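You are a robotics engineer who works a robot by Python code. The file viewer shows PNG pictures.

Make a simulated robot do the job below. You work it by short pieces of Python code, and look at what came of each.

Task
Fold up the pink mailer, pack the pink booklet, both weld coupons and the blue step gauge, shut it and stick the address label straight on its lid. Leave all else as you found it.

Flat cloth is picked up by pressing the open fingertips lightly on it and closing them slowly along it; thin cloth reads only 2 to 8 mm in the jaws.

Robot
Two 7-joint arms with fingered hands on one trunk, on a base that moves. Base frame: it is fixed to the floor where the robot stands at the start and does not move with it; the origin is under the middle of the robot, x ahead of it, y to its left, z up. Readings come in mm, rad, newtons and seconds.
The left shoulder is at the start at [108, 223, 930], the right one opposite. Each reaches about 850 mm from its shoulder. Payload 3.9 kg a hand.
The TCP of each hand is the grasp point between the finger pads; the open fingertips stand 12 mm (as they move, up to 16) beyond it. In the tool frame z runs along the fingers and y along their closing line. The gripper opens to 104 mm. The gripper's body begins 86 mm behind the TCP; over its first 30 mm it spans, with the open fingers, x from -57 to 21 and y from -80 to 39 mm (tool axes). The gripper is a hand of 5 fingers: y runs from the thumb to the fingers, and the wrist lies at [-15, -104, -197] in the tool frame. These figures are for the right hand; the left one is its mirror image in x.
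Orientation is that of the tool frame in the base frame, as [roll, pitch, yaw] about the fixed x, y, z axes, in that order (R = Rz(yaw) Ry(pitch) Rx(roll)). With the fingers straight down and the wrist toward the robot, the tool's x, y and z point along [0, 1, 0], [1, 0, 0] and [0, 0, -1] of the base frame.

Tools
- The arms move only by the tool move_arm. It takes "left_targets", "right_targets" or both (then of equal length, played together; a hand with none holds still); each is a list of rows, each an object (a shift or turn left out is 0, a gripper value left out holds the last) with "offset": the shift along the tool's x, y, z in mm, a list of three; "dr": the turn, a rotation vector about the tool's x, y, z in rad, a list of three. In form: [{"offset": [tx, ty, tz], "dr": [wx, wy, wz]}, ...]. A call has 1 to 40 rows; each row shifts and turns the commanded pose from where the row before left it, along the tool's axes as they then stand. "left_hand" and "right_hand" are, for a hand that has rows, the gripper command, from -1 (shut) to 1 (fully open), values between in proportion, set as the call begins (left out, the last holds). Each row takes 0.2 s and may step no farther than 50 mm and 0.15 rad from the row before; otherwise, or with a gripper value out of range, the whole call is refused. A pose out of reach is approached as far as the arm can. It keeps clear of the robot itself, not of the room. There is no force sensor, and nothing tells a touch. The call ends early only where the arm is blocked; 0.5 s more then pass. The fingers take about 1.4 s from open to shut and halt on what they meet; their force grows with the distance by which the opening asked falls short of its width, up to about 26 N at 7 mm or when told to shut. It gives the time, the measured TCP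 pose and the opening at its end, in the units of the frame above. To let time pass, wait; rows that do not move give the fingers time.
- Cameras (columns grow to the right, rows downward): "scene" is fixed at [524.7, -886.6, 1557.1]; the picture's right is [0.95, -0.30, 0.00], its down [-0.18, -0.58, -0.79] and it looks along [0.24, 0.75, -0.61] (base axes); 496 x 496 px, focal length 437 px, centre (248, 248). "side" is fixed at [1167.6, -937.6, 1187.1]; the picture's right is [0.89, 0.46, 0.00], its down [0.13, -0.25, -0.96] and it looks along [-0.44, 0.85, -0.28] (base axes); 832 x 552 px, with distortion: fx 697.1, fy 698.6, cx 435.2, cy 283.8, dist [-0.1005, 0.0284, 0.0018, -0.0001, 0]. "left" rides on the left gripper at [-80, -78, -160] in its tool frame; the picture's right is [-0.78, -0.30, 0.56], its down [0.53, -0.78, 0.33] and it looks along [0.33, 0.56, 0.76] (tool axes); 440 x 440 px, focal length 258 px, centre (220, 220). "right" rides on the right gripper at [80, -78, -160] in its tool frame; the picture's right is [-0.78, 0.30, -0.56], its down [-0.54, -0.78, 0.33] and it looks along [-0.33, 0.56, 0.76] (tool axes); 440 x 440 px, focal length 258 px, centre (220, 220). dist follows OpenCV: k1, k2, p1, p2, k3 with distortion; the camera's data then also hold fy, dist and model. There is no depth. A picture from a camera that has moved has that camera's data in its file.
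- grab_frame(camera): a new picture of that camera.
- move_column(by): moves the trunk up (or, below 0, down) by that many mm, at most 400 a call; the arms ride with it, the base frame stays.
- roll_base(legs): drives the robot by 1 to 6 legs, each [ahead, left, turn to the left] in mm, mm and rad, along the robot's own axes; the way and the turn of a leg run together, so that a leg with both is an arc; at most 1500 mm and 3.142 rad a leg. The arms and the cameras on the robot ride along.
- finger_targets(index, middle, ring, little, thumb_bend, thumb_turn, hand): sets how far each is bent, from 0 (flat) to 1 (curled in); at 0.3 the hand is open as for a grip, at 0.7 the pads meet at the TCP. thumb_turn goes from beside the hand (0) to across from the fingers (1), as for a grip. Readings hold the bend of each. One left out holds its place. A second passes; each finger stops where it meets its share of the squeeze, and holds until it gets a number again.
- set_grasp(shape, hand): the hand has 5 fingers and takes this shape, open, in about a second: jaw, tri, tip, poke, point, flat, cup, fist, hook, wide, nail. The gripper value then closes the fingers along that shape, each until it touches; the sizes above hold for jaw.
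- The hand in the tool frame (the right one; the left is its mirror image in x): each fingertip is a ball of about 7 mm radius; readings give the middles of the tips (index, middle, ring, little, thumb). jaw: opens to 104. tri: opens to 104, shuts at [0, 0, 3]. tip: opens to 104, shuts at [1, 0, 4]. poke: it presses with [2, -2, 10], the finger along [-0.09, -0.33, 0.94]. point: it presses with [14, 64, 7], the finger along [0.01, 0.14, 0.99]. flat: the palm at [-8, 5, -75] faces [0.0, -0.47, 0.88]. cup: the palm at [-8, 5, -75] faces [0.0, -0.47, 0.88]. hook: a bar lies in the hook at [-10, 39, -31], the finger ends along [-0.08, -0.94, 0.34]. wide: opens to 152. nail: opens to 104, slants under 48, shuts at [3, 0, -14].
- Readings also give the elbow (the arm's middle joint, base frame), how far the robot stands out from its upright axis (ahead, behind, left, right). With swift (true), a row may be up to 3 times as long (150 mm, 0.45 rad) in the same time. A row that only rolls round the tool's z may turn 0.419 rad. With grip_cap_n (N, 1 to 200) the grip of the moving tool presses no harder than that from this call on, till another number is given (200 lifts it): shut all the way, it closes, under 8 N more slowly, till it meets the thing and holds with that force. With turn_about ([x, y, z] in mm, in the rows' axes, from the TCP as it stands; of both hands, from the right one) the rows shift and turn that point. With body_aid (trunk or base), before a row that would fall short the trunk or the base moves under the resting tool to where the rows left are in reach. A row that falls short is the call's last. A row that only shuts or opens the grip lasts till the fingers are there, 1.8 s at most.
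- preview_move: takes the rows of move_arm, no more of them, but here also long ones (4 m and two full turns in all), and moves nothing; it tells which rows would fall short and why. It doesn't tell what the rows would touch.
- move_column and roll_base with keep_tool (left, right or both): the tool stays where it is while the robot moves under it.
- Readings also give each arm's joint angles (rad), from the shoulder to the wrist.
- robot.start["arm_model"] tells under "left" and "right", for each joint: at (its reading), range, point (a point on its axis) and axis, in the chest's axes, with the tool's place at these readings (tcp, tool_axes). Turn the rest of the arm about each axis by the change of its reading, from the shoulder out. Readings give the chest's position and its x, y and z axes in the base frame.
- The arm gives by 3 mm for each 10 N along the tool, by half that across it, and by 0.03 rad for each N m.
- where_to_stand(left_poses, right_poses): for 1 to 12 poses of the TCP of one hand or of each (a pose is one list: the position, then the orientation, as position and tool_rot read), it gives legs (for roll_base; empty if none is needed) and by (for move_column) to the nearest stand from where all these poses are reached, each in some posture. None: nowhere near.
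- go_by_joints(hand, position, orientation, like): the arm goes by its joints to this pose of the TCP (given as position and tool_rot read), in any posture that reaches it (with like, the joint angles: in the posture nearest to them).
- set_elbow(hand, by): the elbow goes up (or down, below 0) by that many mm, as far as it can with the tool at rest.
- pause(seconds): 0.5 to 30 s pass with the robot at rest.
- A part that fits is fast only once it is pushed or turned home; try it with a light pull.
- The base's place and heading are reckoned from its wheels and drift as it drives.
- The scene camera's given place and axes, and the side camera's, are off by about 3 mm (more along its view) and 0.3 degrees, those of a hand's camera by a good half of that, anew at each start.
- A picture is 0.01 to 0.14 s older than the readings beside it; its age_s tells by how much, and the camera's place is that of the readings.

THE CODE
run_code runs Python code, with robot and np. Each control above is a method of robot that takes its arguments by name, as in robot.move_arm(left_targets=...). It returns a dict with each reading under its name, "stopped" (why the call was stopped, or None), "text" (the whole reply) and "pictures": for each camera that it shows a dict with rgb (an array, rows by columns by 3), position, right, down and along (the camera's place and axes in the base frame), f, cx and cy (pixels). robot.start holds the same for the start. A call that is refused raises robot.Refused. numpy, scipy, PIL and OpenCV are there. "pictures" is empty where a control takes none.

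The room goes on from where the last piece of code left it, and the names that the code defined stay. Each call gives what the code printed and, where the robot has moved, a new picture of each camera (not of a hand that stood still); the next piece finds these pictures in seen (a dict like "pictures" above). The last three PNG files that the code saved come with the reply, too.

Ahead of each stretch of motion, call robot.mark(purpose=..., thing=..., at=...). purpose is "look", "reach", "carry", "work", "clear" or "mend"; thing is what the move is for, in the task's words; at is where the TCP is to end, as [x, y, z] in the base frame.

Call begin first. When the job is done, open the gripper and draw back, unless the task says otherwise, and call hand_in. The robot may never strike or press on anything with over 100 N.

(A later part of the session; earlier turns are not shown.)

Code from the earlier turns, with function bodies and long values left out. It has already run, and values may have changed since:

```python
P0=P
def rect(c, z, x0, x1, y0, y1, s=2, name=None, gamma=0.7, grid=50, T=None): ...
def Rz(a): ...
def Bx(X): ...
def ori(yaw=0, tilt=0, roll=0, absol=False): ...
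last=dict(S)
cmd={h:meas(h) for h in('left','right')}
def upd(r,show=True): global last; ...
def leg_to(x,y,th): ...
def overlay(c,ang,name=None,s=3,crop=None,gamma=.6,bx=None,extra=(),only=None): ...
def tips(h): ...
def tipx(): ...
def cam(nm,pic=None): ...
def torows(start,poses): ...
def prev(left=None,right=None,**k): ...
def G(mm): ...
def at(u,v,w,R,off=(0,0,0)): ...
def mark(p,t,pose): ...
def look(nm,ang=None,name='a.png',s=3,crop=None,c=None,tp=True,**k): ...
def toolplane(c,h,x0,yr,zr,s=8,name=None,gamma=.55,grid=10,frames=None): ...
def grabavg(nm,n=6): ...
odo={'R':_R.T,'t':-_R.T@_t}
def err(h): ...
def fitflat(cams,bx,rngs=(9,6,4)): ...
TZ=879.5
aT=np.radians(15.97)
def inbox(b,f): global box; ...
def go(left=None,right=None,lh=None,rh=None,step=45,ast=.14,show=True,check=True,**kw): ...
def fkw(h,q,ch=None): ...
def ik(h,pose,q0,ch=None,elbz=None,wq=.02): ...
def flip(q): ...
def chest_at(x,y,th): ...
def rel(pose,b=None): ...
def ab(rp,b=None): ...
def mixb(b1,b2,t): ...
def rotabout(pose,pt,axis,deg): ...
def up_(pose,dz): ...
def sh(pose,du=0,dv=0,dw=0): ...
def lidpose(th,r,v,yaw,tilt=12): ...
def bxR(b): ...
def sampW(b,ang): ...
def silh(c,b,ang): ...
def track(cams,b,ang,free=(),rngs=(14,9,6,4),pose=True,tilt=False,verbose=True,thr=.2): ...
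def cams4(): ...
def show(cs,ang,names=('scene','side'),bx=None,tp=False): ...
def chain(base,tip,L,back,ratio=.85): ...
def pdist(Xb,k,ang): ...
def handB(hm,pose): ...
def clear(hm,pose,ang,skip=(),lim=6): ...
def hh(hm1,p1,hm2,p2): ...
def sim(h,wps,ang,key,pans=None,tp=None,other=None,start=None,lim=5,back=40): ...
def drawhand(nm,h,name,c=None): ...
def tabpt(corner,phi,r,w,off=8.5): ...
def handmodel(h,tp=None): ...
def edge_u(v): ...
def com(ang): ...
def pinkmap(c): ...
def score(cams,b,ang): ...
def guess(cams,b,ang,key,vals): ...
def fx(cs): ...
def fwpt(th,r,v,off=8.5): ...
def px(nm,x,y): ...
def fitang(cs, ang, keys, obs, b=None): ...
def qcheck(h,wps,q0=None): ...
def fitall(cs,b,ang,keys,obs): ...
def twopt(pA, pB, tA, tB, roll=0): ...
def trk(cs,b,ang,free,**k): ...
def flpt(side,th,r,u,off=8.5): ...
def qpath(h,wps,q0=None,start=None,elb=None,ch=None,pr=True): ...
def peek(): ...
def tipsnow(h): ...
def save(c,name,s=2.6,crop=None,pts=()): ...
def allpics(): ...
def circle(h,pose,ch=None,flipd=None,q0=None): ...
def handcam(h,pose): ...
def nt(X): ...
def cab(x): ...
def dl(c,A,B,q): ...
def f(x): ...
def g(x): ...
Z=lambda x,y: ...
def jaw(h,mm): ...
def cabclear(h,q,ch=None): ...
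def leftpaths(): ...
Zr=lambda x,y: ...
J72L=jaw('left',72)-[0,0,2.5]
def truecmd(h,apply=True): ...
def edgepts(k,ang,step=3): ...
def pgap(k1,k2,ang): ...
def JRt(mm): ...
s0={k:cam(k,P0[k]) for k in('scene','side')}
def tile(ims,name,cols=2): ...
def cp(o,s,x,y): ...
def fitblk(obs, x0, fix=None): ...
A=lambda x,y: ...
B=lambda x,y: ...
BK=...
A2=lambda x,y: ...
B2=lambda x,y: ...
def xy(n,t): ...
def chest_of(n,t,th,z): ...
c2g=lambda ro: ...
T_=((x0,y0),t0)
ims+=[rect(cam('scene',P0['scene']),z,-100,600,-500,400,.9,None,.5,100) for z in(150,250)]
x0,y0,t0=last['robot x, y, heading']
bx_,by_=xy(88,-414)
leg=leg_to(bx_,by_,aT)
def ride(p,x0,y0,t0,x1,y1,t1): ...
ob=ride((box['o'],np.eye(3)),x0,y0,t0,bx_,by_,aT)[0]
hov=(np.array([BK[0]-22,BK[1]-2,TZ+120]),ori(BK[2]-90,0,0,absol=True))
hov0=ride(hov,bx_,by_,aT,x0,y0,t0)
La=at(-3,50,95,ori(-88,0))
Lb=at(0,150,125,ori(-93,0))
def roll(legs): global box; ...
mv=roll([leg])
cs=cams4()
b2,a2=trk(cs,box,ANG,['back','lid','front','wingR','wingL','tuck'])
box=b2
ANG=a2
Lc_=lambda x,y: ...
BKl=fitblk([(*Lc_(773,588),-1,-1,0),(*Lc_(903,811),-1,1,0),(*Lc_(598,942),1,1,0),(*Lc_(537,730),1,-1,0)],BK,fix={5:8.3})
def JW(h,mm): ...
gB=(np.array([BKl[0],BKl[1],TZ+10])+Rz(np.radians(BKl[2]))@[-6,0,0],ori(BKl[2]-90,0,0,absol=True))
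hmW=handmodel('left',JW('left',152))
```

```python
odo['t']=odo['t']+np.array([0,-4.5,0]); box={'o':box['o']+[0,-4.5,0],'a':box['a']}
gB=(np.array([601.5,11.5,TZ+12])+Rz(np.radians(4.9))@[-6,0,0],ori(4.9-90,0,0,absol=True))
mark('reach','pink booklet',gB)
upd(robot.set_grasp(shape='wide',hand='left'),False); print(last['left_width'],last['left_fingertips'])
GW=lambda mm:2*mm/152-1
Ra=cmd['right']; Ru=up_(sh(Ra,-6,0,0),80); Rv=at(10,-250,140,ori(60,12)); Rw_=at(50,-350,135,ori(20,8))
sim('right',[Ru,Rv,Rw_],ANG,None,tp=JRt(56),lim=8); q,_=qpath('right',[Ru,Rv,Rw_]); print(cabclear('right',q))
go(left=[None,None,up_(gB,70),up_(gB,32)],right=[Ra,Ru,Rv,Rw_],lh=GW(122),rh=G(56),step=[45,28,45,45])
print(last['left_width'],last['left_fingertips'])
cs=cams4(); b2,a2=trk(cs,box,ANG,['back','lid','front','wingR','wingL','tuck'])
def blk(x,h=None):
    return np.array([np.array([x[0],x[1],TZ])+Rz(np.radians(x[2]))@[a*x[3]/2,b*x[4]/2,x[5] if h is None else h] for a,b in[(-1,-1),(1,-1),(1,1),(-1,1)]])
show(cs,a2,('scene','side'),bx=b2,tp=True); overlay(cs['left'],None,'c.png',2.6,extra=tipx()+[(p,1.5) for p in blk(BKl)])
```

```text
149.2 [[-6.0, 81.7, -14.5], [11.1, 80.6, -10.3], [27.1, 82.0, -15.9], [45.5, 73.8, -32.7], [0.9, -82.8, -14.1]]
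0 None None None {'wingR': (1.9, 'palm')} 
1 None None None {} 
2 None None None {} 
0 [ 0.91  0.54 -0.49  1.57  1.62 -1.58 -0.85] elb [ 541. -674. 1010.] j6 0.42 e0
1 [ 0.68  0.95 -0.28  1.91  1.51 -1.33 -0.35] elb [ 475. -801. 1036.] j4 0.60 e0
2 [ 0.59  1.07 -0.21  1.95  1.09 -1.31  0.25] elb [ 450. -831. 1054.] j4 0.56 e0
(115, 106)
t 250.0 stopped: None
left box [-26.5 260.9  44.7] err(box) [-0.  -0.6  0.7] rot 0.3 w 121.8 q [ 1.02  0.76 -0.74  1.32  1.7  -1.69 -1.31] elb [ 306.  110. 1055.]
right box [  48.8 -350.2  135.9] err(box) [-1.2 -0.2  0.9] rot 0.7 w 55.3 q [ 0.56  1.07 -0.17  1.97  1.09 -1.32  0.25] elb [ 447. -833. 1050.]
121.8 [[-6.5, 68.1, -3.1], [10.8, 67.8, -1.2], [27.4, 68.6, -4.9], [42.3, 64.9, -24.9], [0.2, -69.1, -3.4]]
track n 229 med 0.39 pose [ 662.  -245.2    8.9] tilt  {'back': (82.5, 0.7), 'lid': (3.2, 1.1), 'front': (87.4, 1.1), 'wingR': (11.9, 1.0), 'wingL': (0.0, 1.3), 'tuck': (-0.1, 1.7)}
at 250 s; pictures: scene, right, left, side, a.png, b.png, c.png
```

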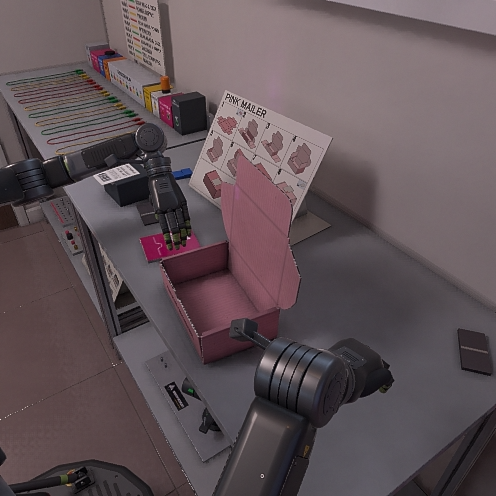

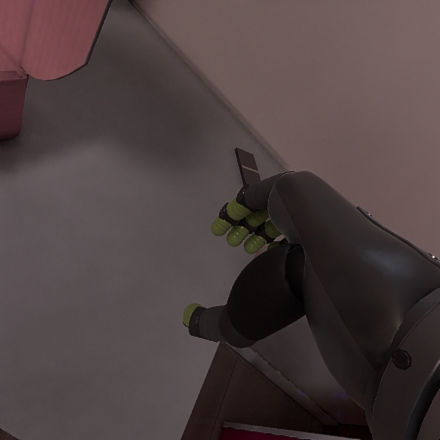

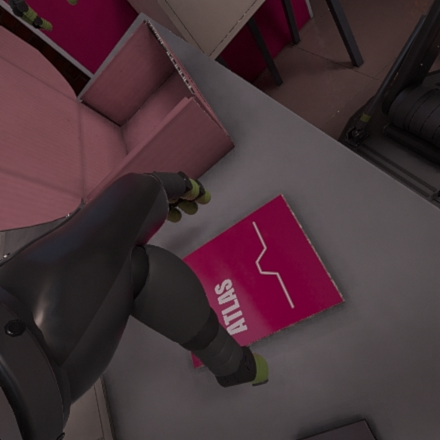

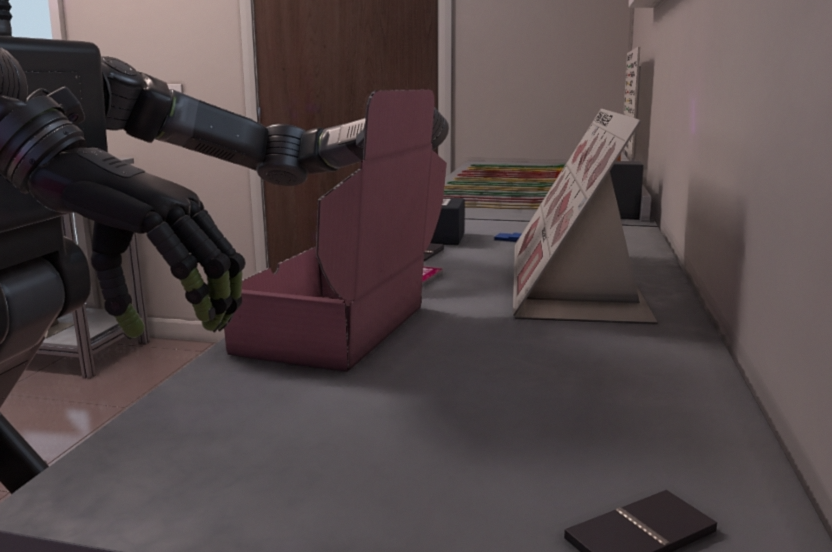

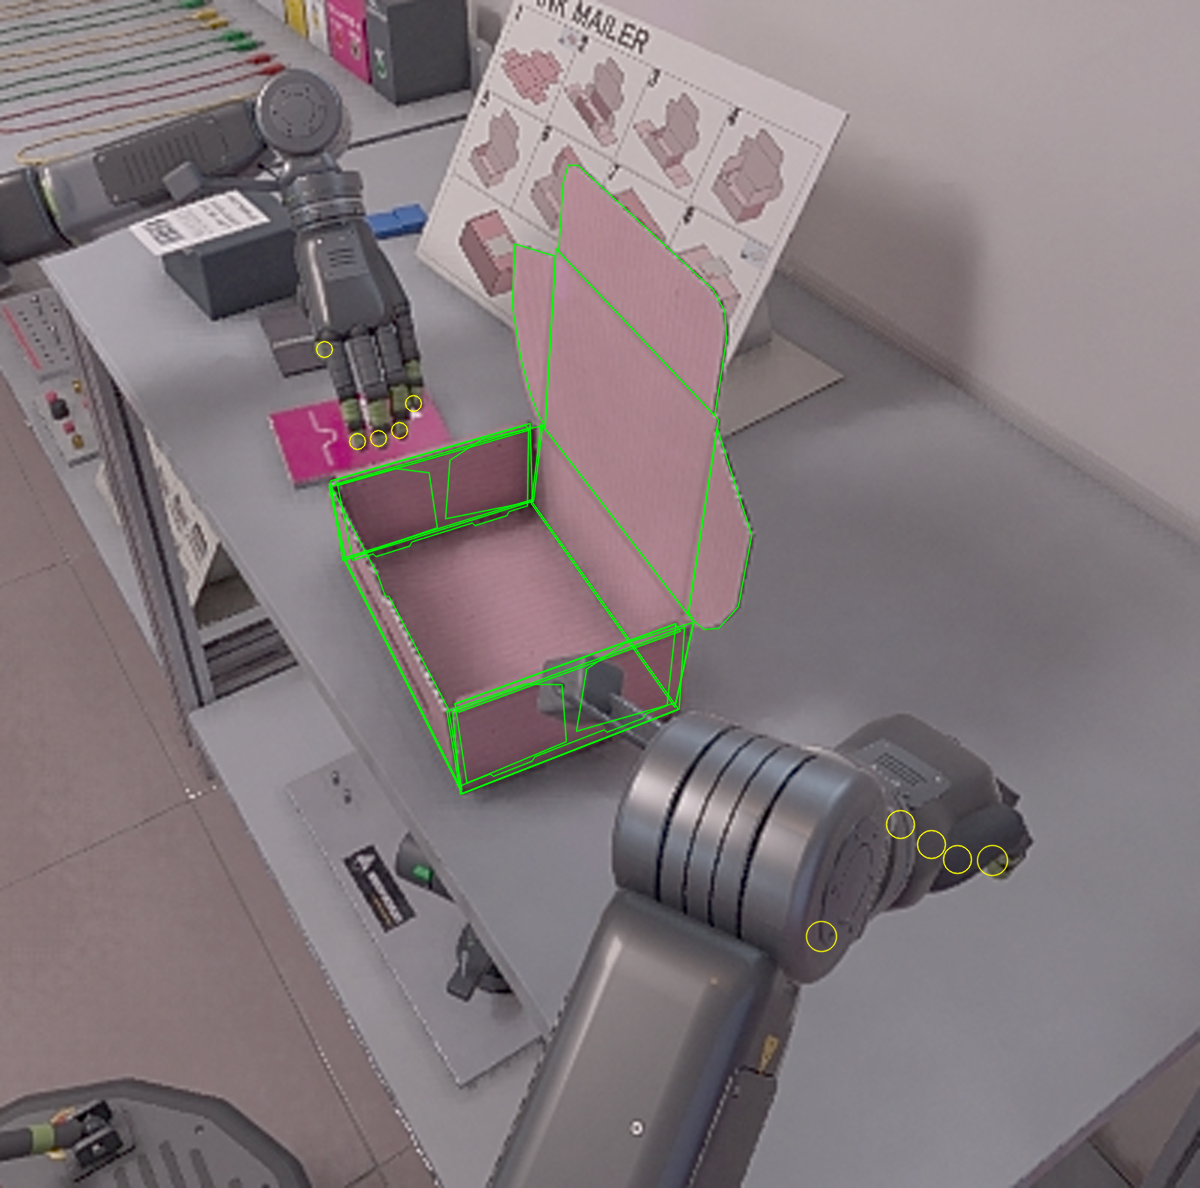

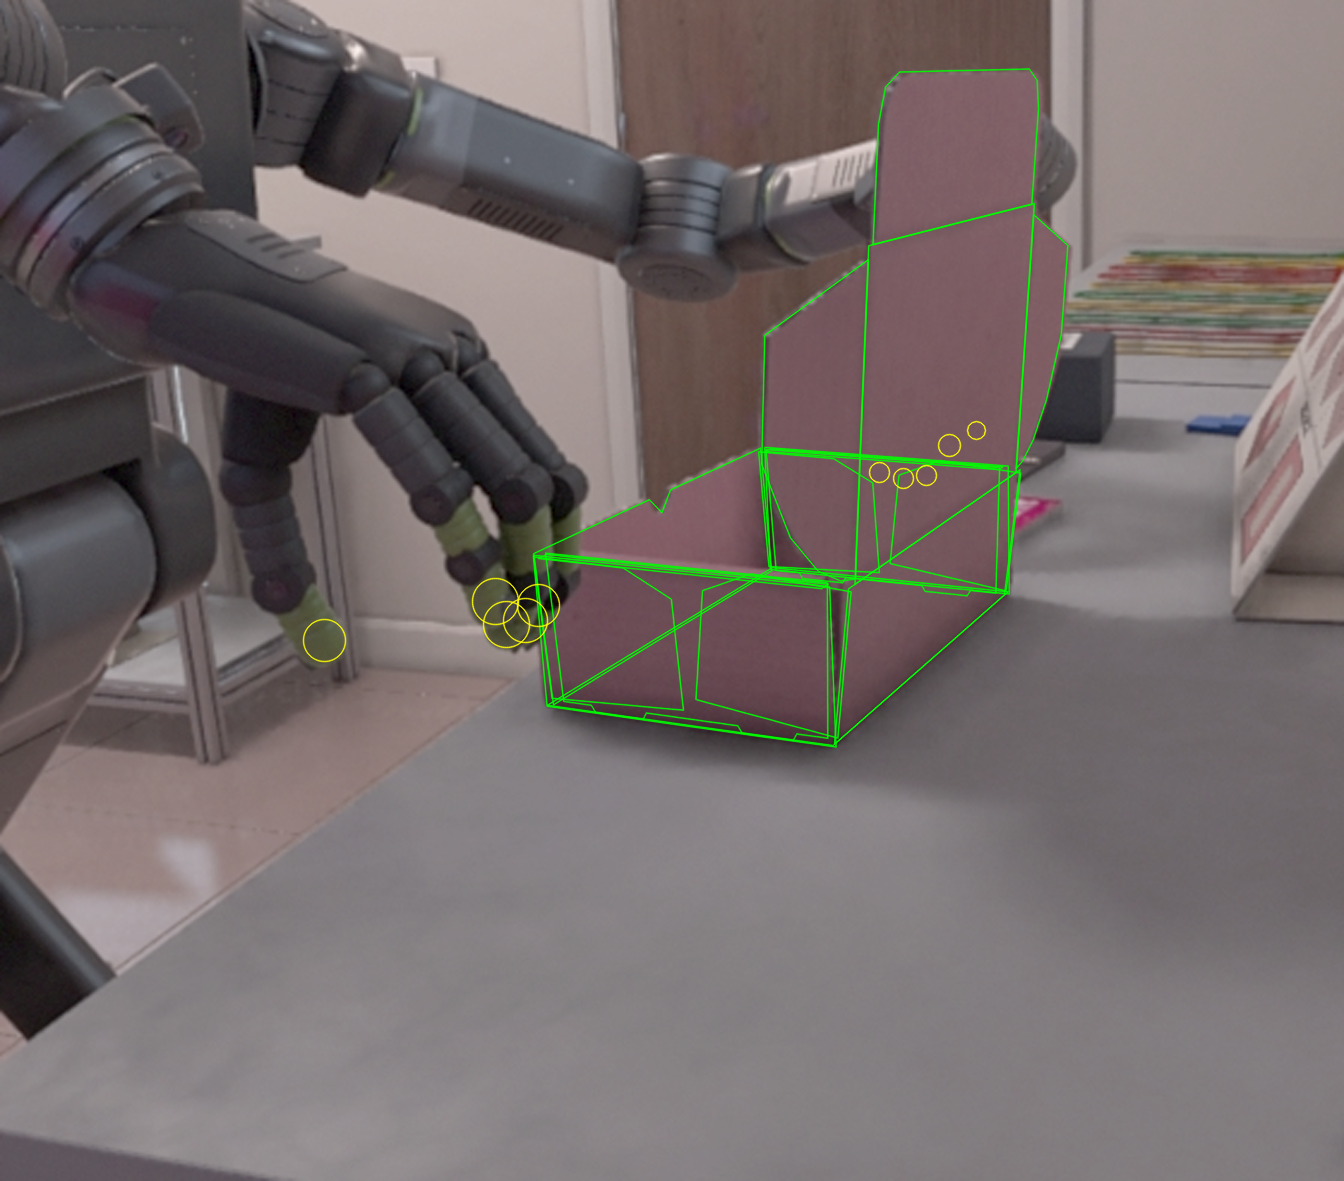

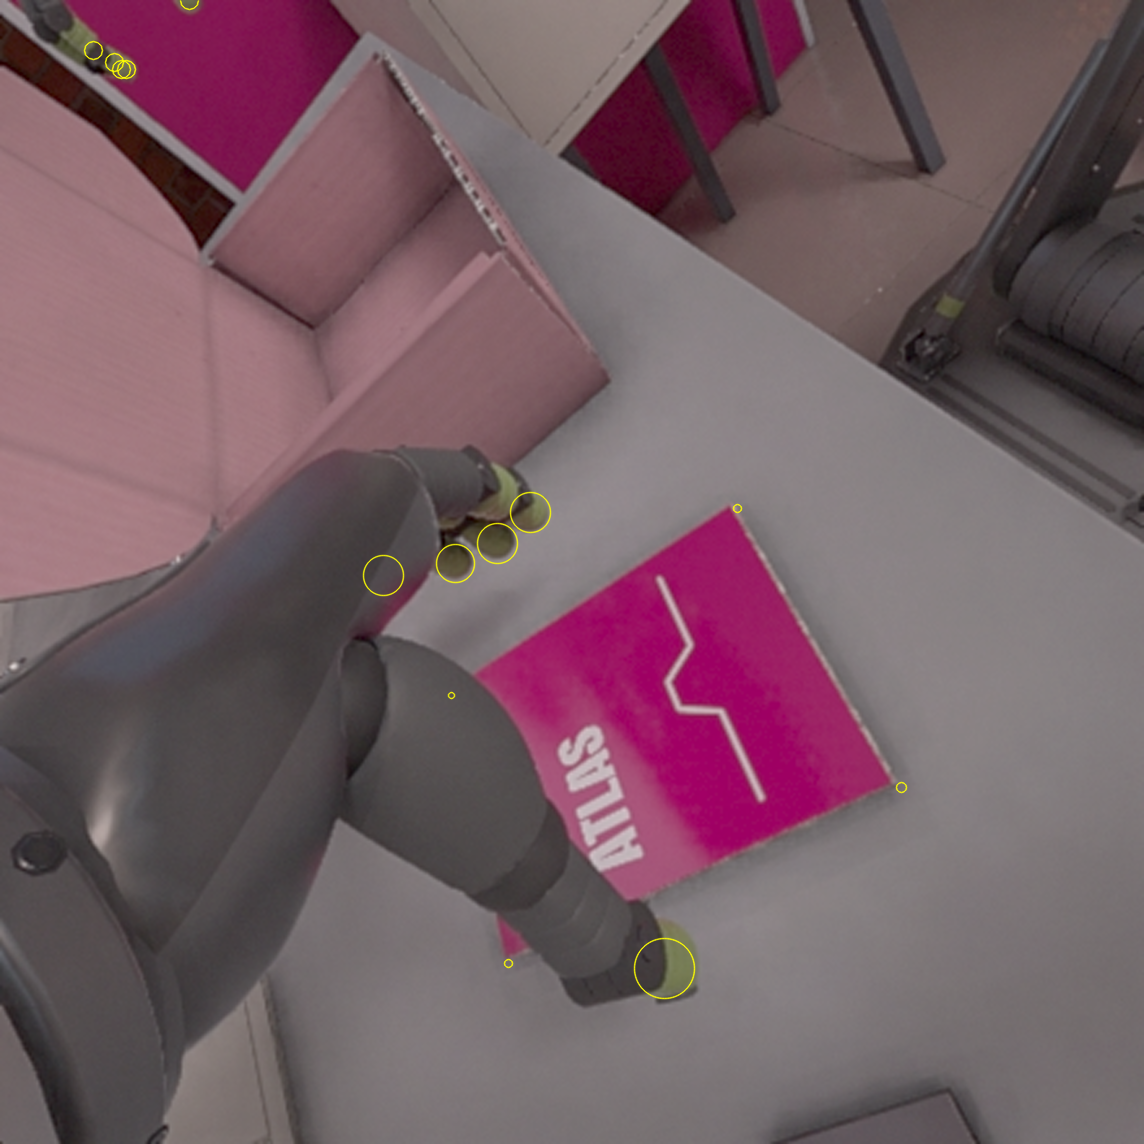

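```python
box=b2; ANG={**a2,'back':84,'lid':1.5,'front':86}
gB=(np.array([602,9.8,TZ+11.5])+Rz(np.radians(4.9))@[-6,0,0],ori(4.9-90,0,0,absol=True))
go(left=[up_(gB,10),gB],step=[25,10],show=False)
def grip(h,g,**kw):
    r=robot.move_arm(**{h+'_targets':[{'offset':[0,0,0]}],h+'_hand':float(g)},**kw); upd(r); print(Bx(tips(h)).round(1).tolist(),last[h+'_bend']); return r
grip('left',-1)
cs=cams4(); overlay(cs['left'],None,'a.png',2.6,extra=tipx()); overlay(cs['scene'],None,'b.png',9,(110,170,230,290))
```

```text
t 252.3 stopped: None
left box [-25.2 264.1  14. ] err(box) [0.6 2.5 2.5] rot 0.4 w 95.2 q [ 0.98  0.75 -0.75  1.29  1.68 -1.65 -1.36] elb [ 298.  112. 1048.]
right box [  45.8 -348.7  136.3] err(box) [-1.4 -0.2  1.3] rot 0.7 w 55.3 q [ 0.56  1.07 -0.17  1.97  1.09 -1.32  0.25] elb [ 445. -831. 1051.]
[[-34.0, 210.8, 9.8], [-18.0, 209.9, 9.6], [-1.6, 210.6, 13.9], [13.9, 211.3, 28.9], [-23.4, 319.6, 11.9]] [0.34, 0.34, 0.36, 0.38, 0.2, 0.92]
at 252 s; pictures: scene, left, side, a.png, b.png
```

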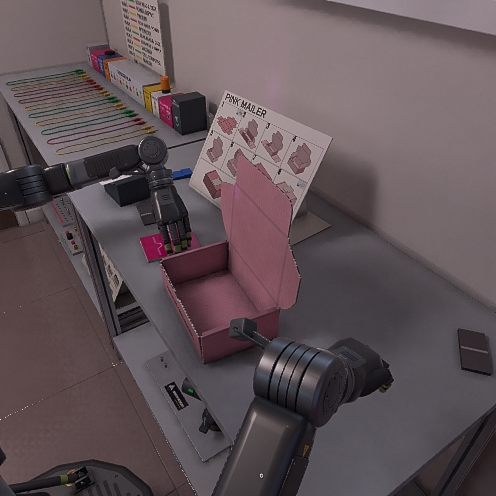

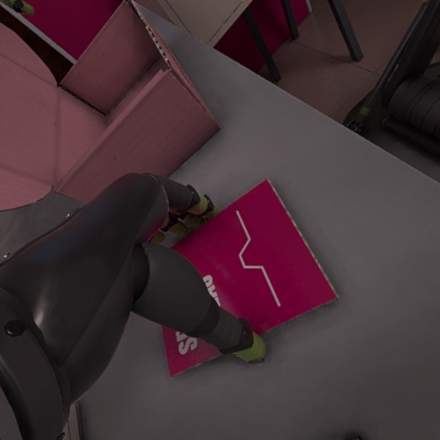

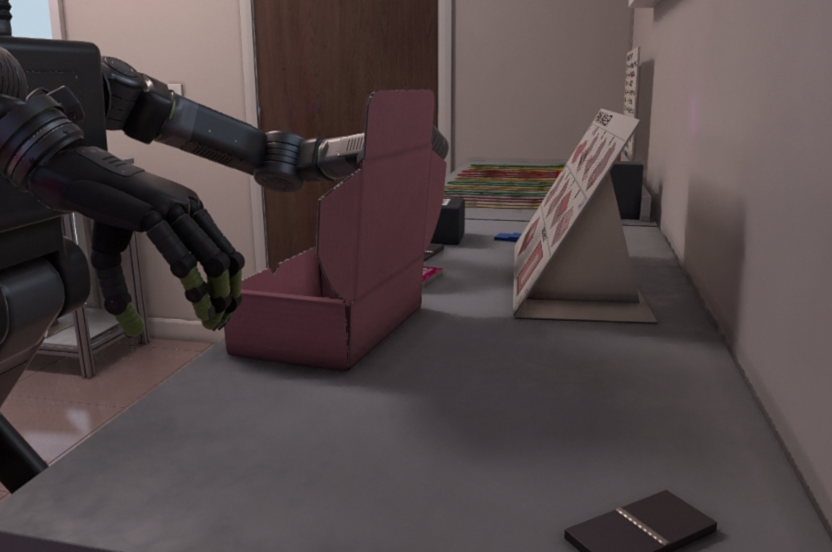

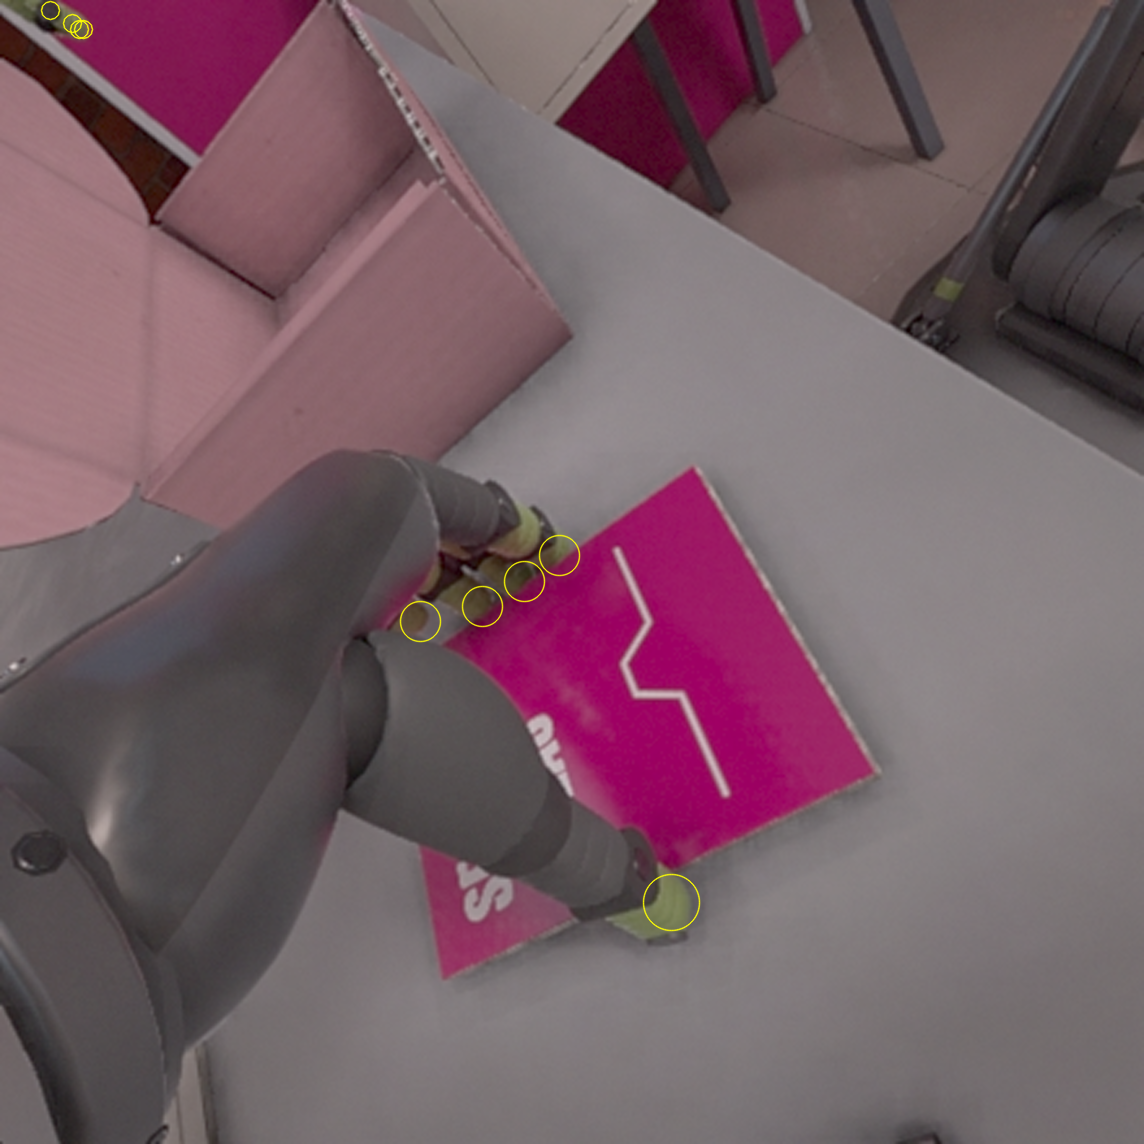

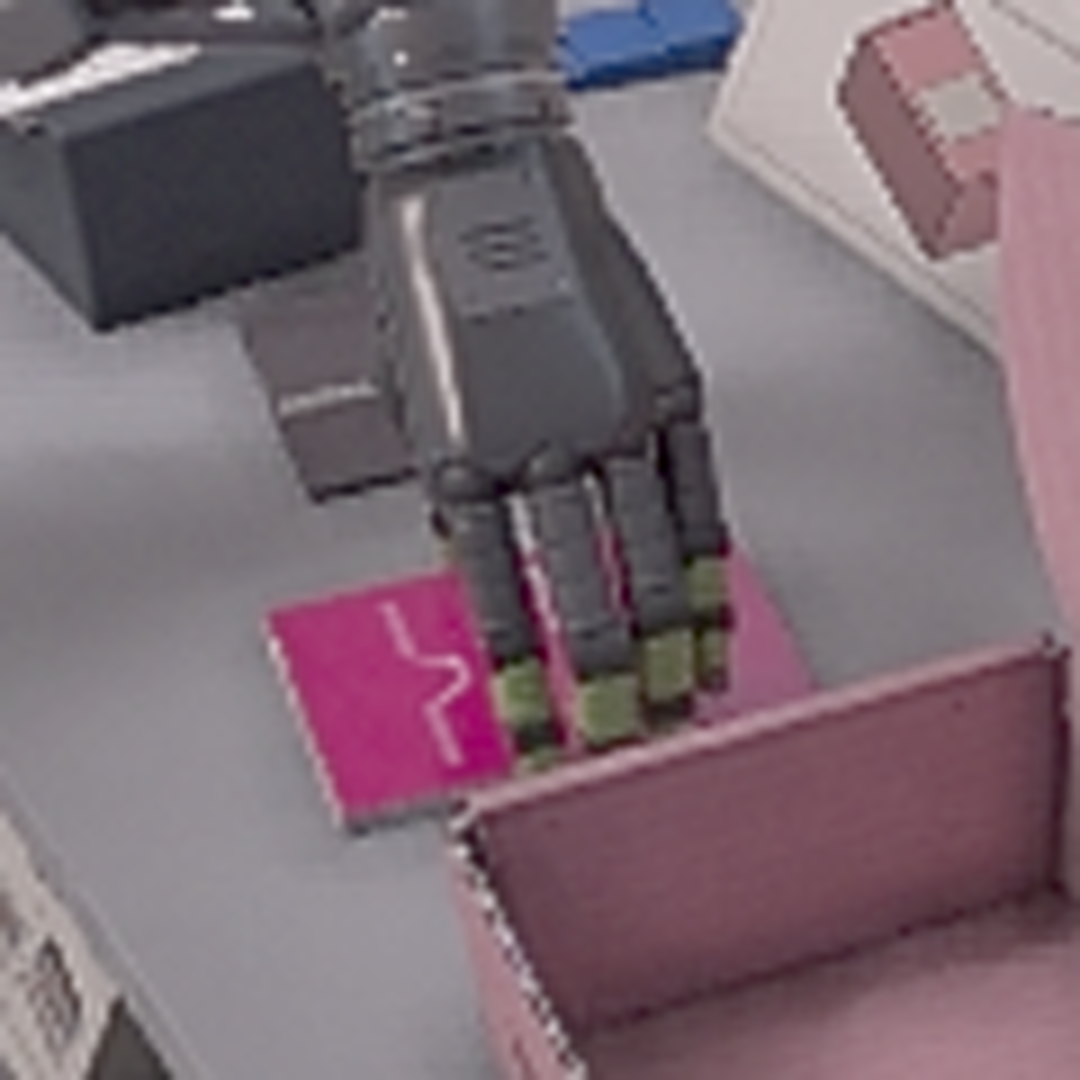

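```python
tpB=np.array(last['left_fingertips']); g0=cmd['left']
# booklet centre in the tool frame
offB=g0[1].T@(np.array([602,12,TZ+6])-g0[0]); print(offB.round(1))
def plc(u,v,w,yaw,off): return at(u,v,w,ori(yaw,0,0),off)
p1=up_(g0,12); p2=plc(-30,245,100,-80,offB); p3=plc(-25,130,112,-38,offB); p4=plc(-6,0,105,0,offB); p5=plc(0,0,40,0,offB); p6=plc(0,0,8,0,offB)
sim('left',[p1,p2,p3,p4,p5,p6],ANG,None,tp=tpB,lim=12); qpath('left',[p1,p2,p3,p4,p5,p6])
mark('carry','pink booklet',p6)
go(left=[p1,p2,p3,p4],step=[6,30,40,40],ast=.13)
print(last['left_fingertips'])
cs=cams4(); b2,a2=trk(cs,box,ANG,['back','lid','front']); bl,al=track([cs['left']],b2,a2,free=[])
show(cs,a2,('scene','side','left'),bx=b2,tp=True)
```

```text
[ 6.2 -2.2  5.5]
0 None None None {'table': (9.0, 'middle3')} 
1 None None None {} 
2 None None None {} 
3 None None None {} 
4 None None None {'back': (8.6, 'middle2'), 'lid': (11.4, 'middle2')} 
5 None None None {'back': (5.3, 'middle2'), 'lid': (11.7, 'middle1'), 'base': (0.0, 'middle3'), 'table': (2.0, 'middle3')} 
0 [ 1.    0.74 -0.75  1.28  1.68 -1.67 -1.35] elb [ 304.  106. 1048.] j6 0.34 e0
1 [ 1.05  0.82 -0.69  1.53  1.7  -1.62 -0.93] elb [ 290.  123. 1070.] j6 0.39 e0
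2 [ 1.03  0.69 -0.77  1.94  1.15 -1.45  0.18] elb [ 320.   97. 1050.] j6 0.55 e0
3 [ 1.11  0.2  -0.98  1.85  0.54 -1.84  1.  ] elb [ 420.  -27. 1036.] j6 0.17 e0
4 [ 1.01  0.24 -1.05  1.81  0.44 -1.69  1.01] elb [ 399.  -23. 1006.] j6 0.31 e0
5 [ 0.96  0.25 -1.09  1.79  0.4  -1.63  1.02] elb [389. -22. 992.] j6 0.38 e0
t 256.4 stopped: None
left box [ -3.4  -6.6 113.2] err(box) [ 0.4 -0.4  2.7] rot 0.4 w 0.1 q [ 1.18  0.24 -1.05  1.86  0.6  -1.81  1.08] elb [ 427.  -15. 1056.]
right box [  45.5 -348.6  135.8] err(box) [-1.7 -0.2  0.8] rot 0.6 w 55.3 q [ 0.57  1.07 -0.18  1.98  1.08 -1.33  0.25] elb [ 450. -832. 1051.]
[[-6.9, 2.7, 3.9], [10.7, 3.7, 3.5], [28.3, 3.5, 0.1], [43.3, 5.4, -11.8], [2.6, 2.3, -0.4]]
track n 211 med 0.37 pose [ 661.8 -245.5    8.9] tilt  {'back': (82.4, 0.5), 'lid': (3.3, 0.8), 'front': (87.4, 1.6)}
track n 41 med 0.37 pose [ 663.1 -244.2    8.7] tilt  {}
at 256 s; pictures: scene, left, side, a.png, b.png, c.png
```

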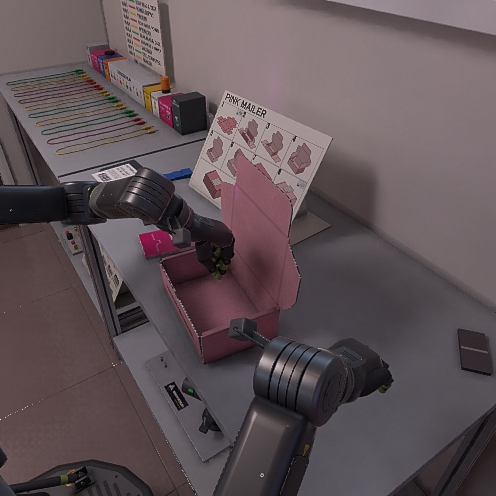

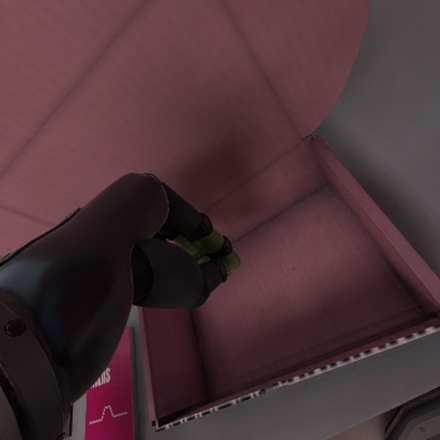

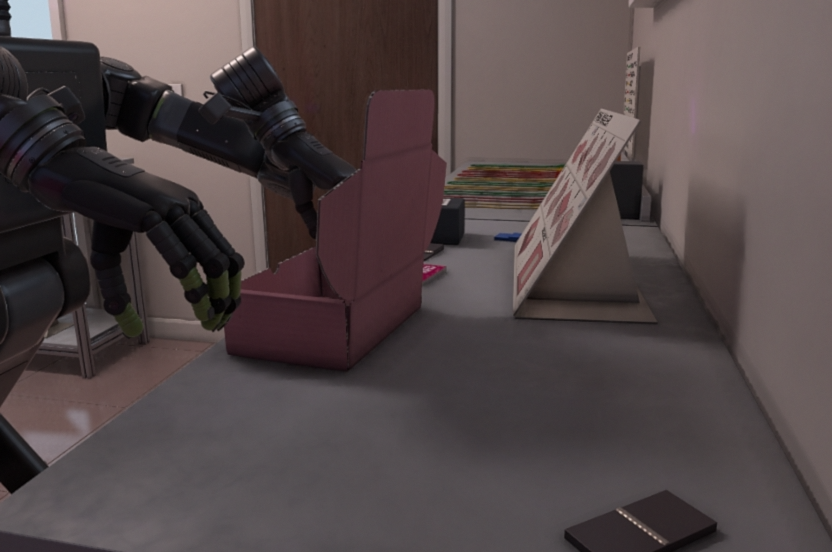

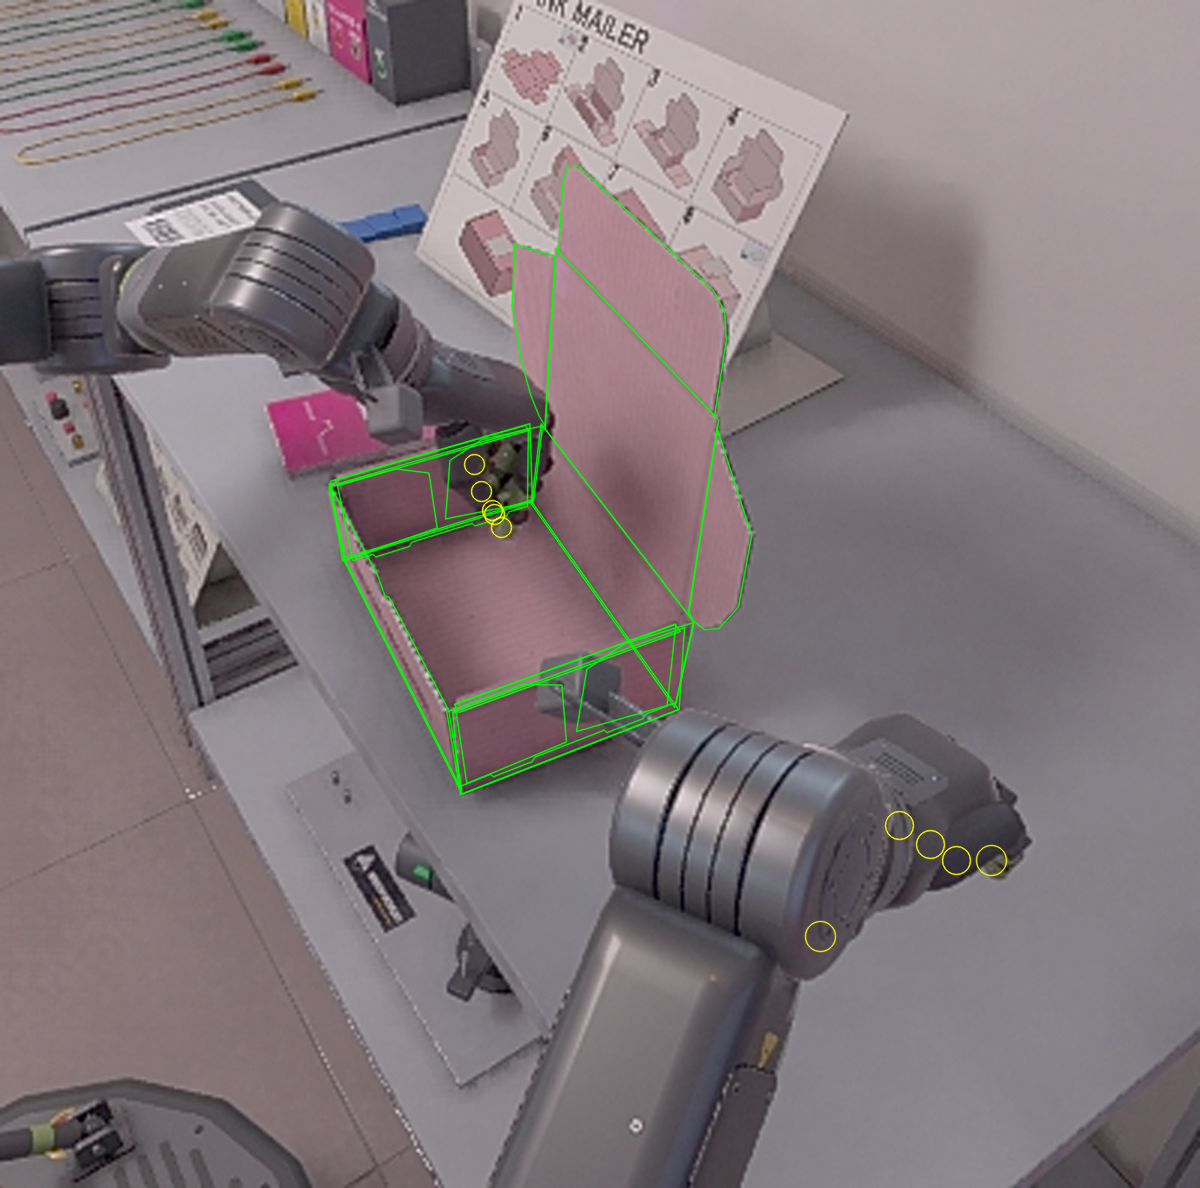

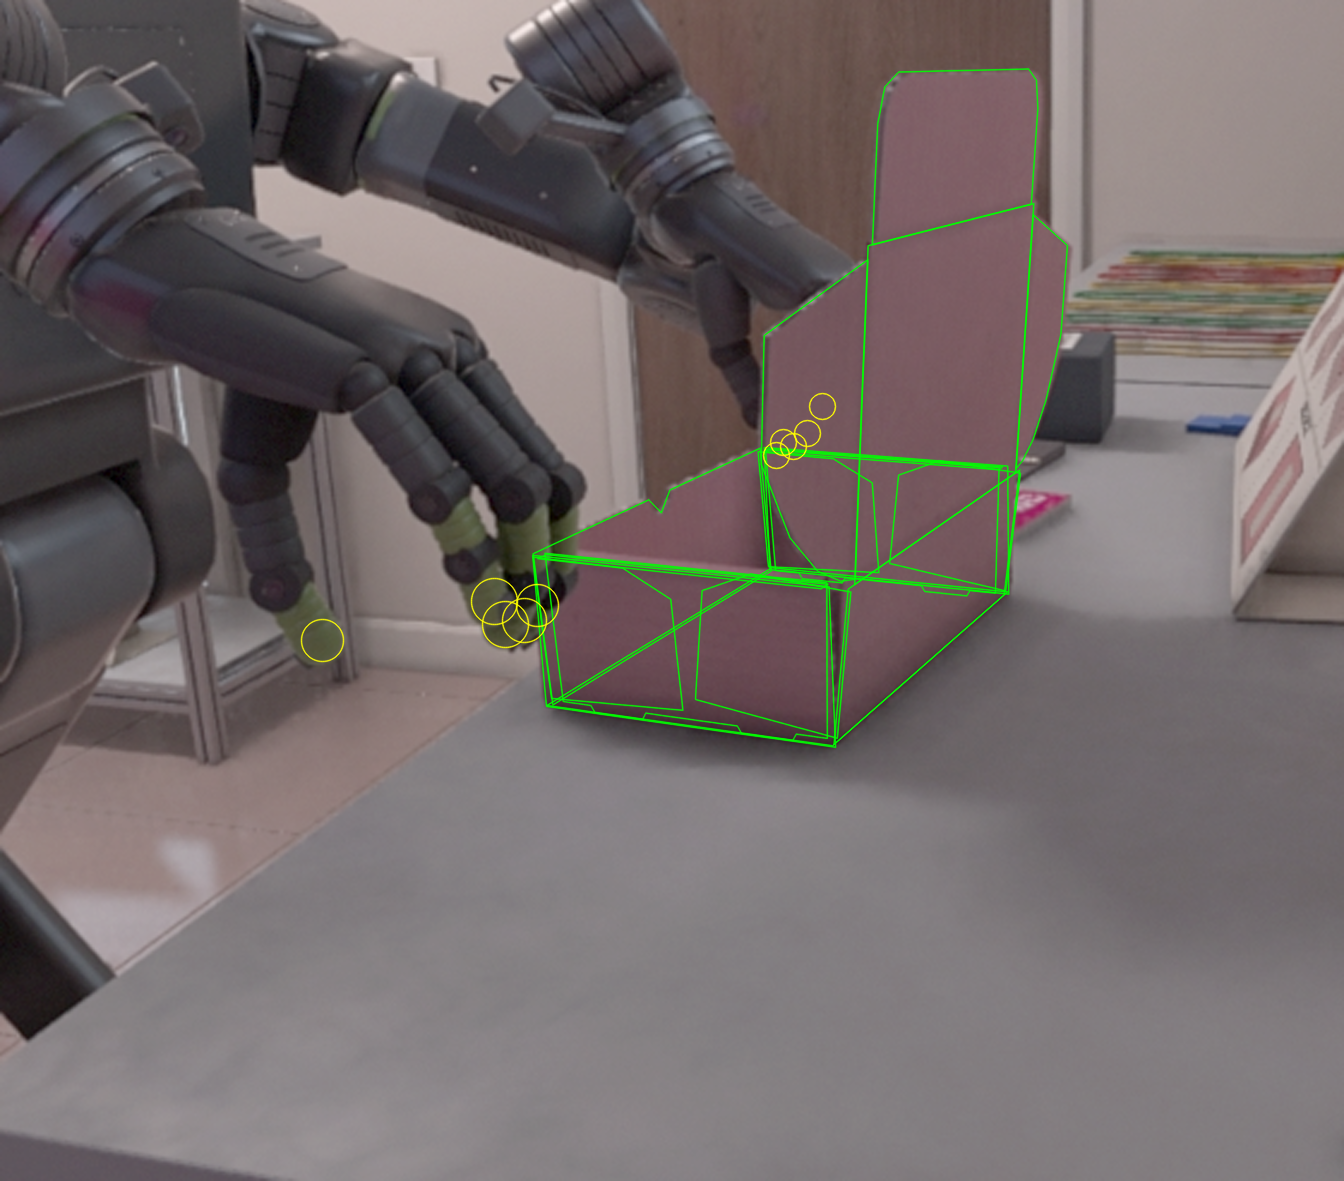

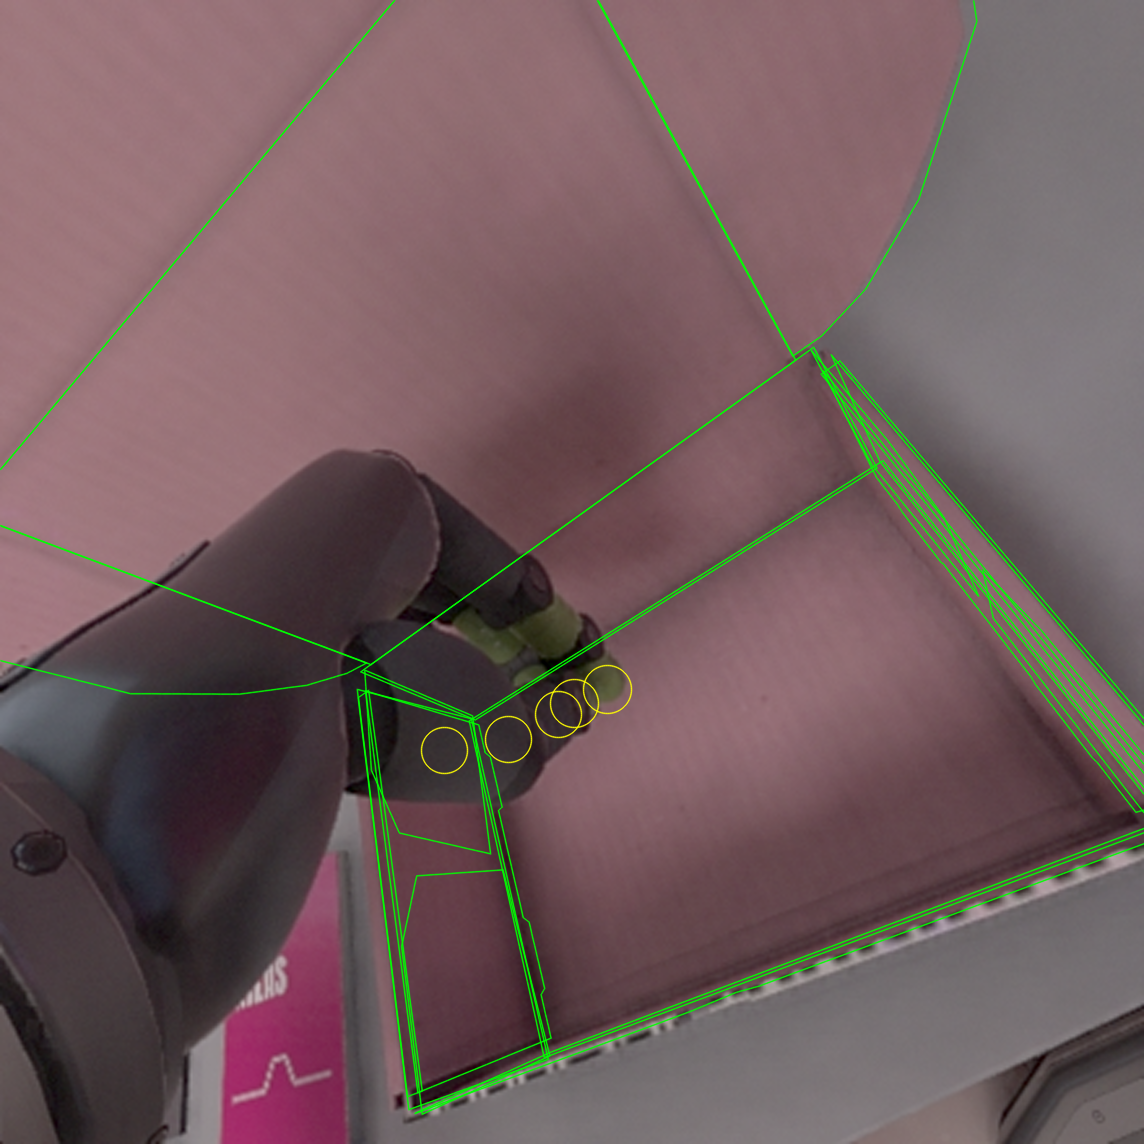

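```python
box=b2
hov=(np.array([598,24,TZ+62])+Rz(np.radians(4.9))@[-6,0,0],ori(4.9-90,0,0,absol=True))
mark('mend','pink booklet',hov)
upd(robot.set_grasp(shape='jaw',hand='left'),False); print(last['left_width'],last['left_fingertips'],last['left_bend'])
pm=at(-28,140,118,ori(-45,0)); pn=at(-28,255,100,ori(-85,0))
sim('left',[pm,pn,hov],ANG,None,lim=10)
go(left=[pm,pn,hov],step=45)
cs=cams4(); overlay(cs['left'],None,'a.png',2.6,extra=tipx()); overlay(cs['scene'],None,'b.png',9,(110,170,230,290))
```

```text
96.6 [[-6.0, 53.8, 4.2], [11.3, 54.0, 4.7], [28.0, 57.1, 0.8], [43.8, 47.5, -14.4], [0.1, -56.1, 2.8]] [0.33, 0.33, 0.32, 0.39, 0.34, 0.98]
0 None None None {} 
1 None None None {} 
2 None None None {} 
t 260.6 stopped: None
left box [-25.4 278.4  63.1] err(box) [1.9 1.8 1.1] rot 0.4 w 98.0 q [ 1.07  0.78 -0.76  1.3   1.74 -1.72 -1.31] elb [ 303.  116. 1068.]
right box [  45.6 -349.   135.4] err(box) [-1.7 -0.8  0.4] rot 0.4 w 55.3 q [ 0.56  1.07 -0.18  1.98  1.08 -1.32  0.25] elb [ 449. -831. 1052.]
at 263 s; pictures: scene, left, side, a.png, b.png
```

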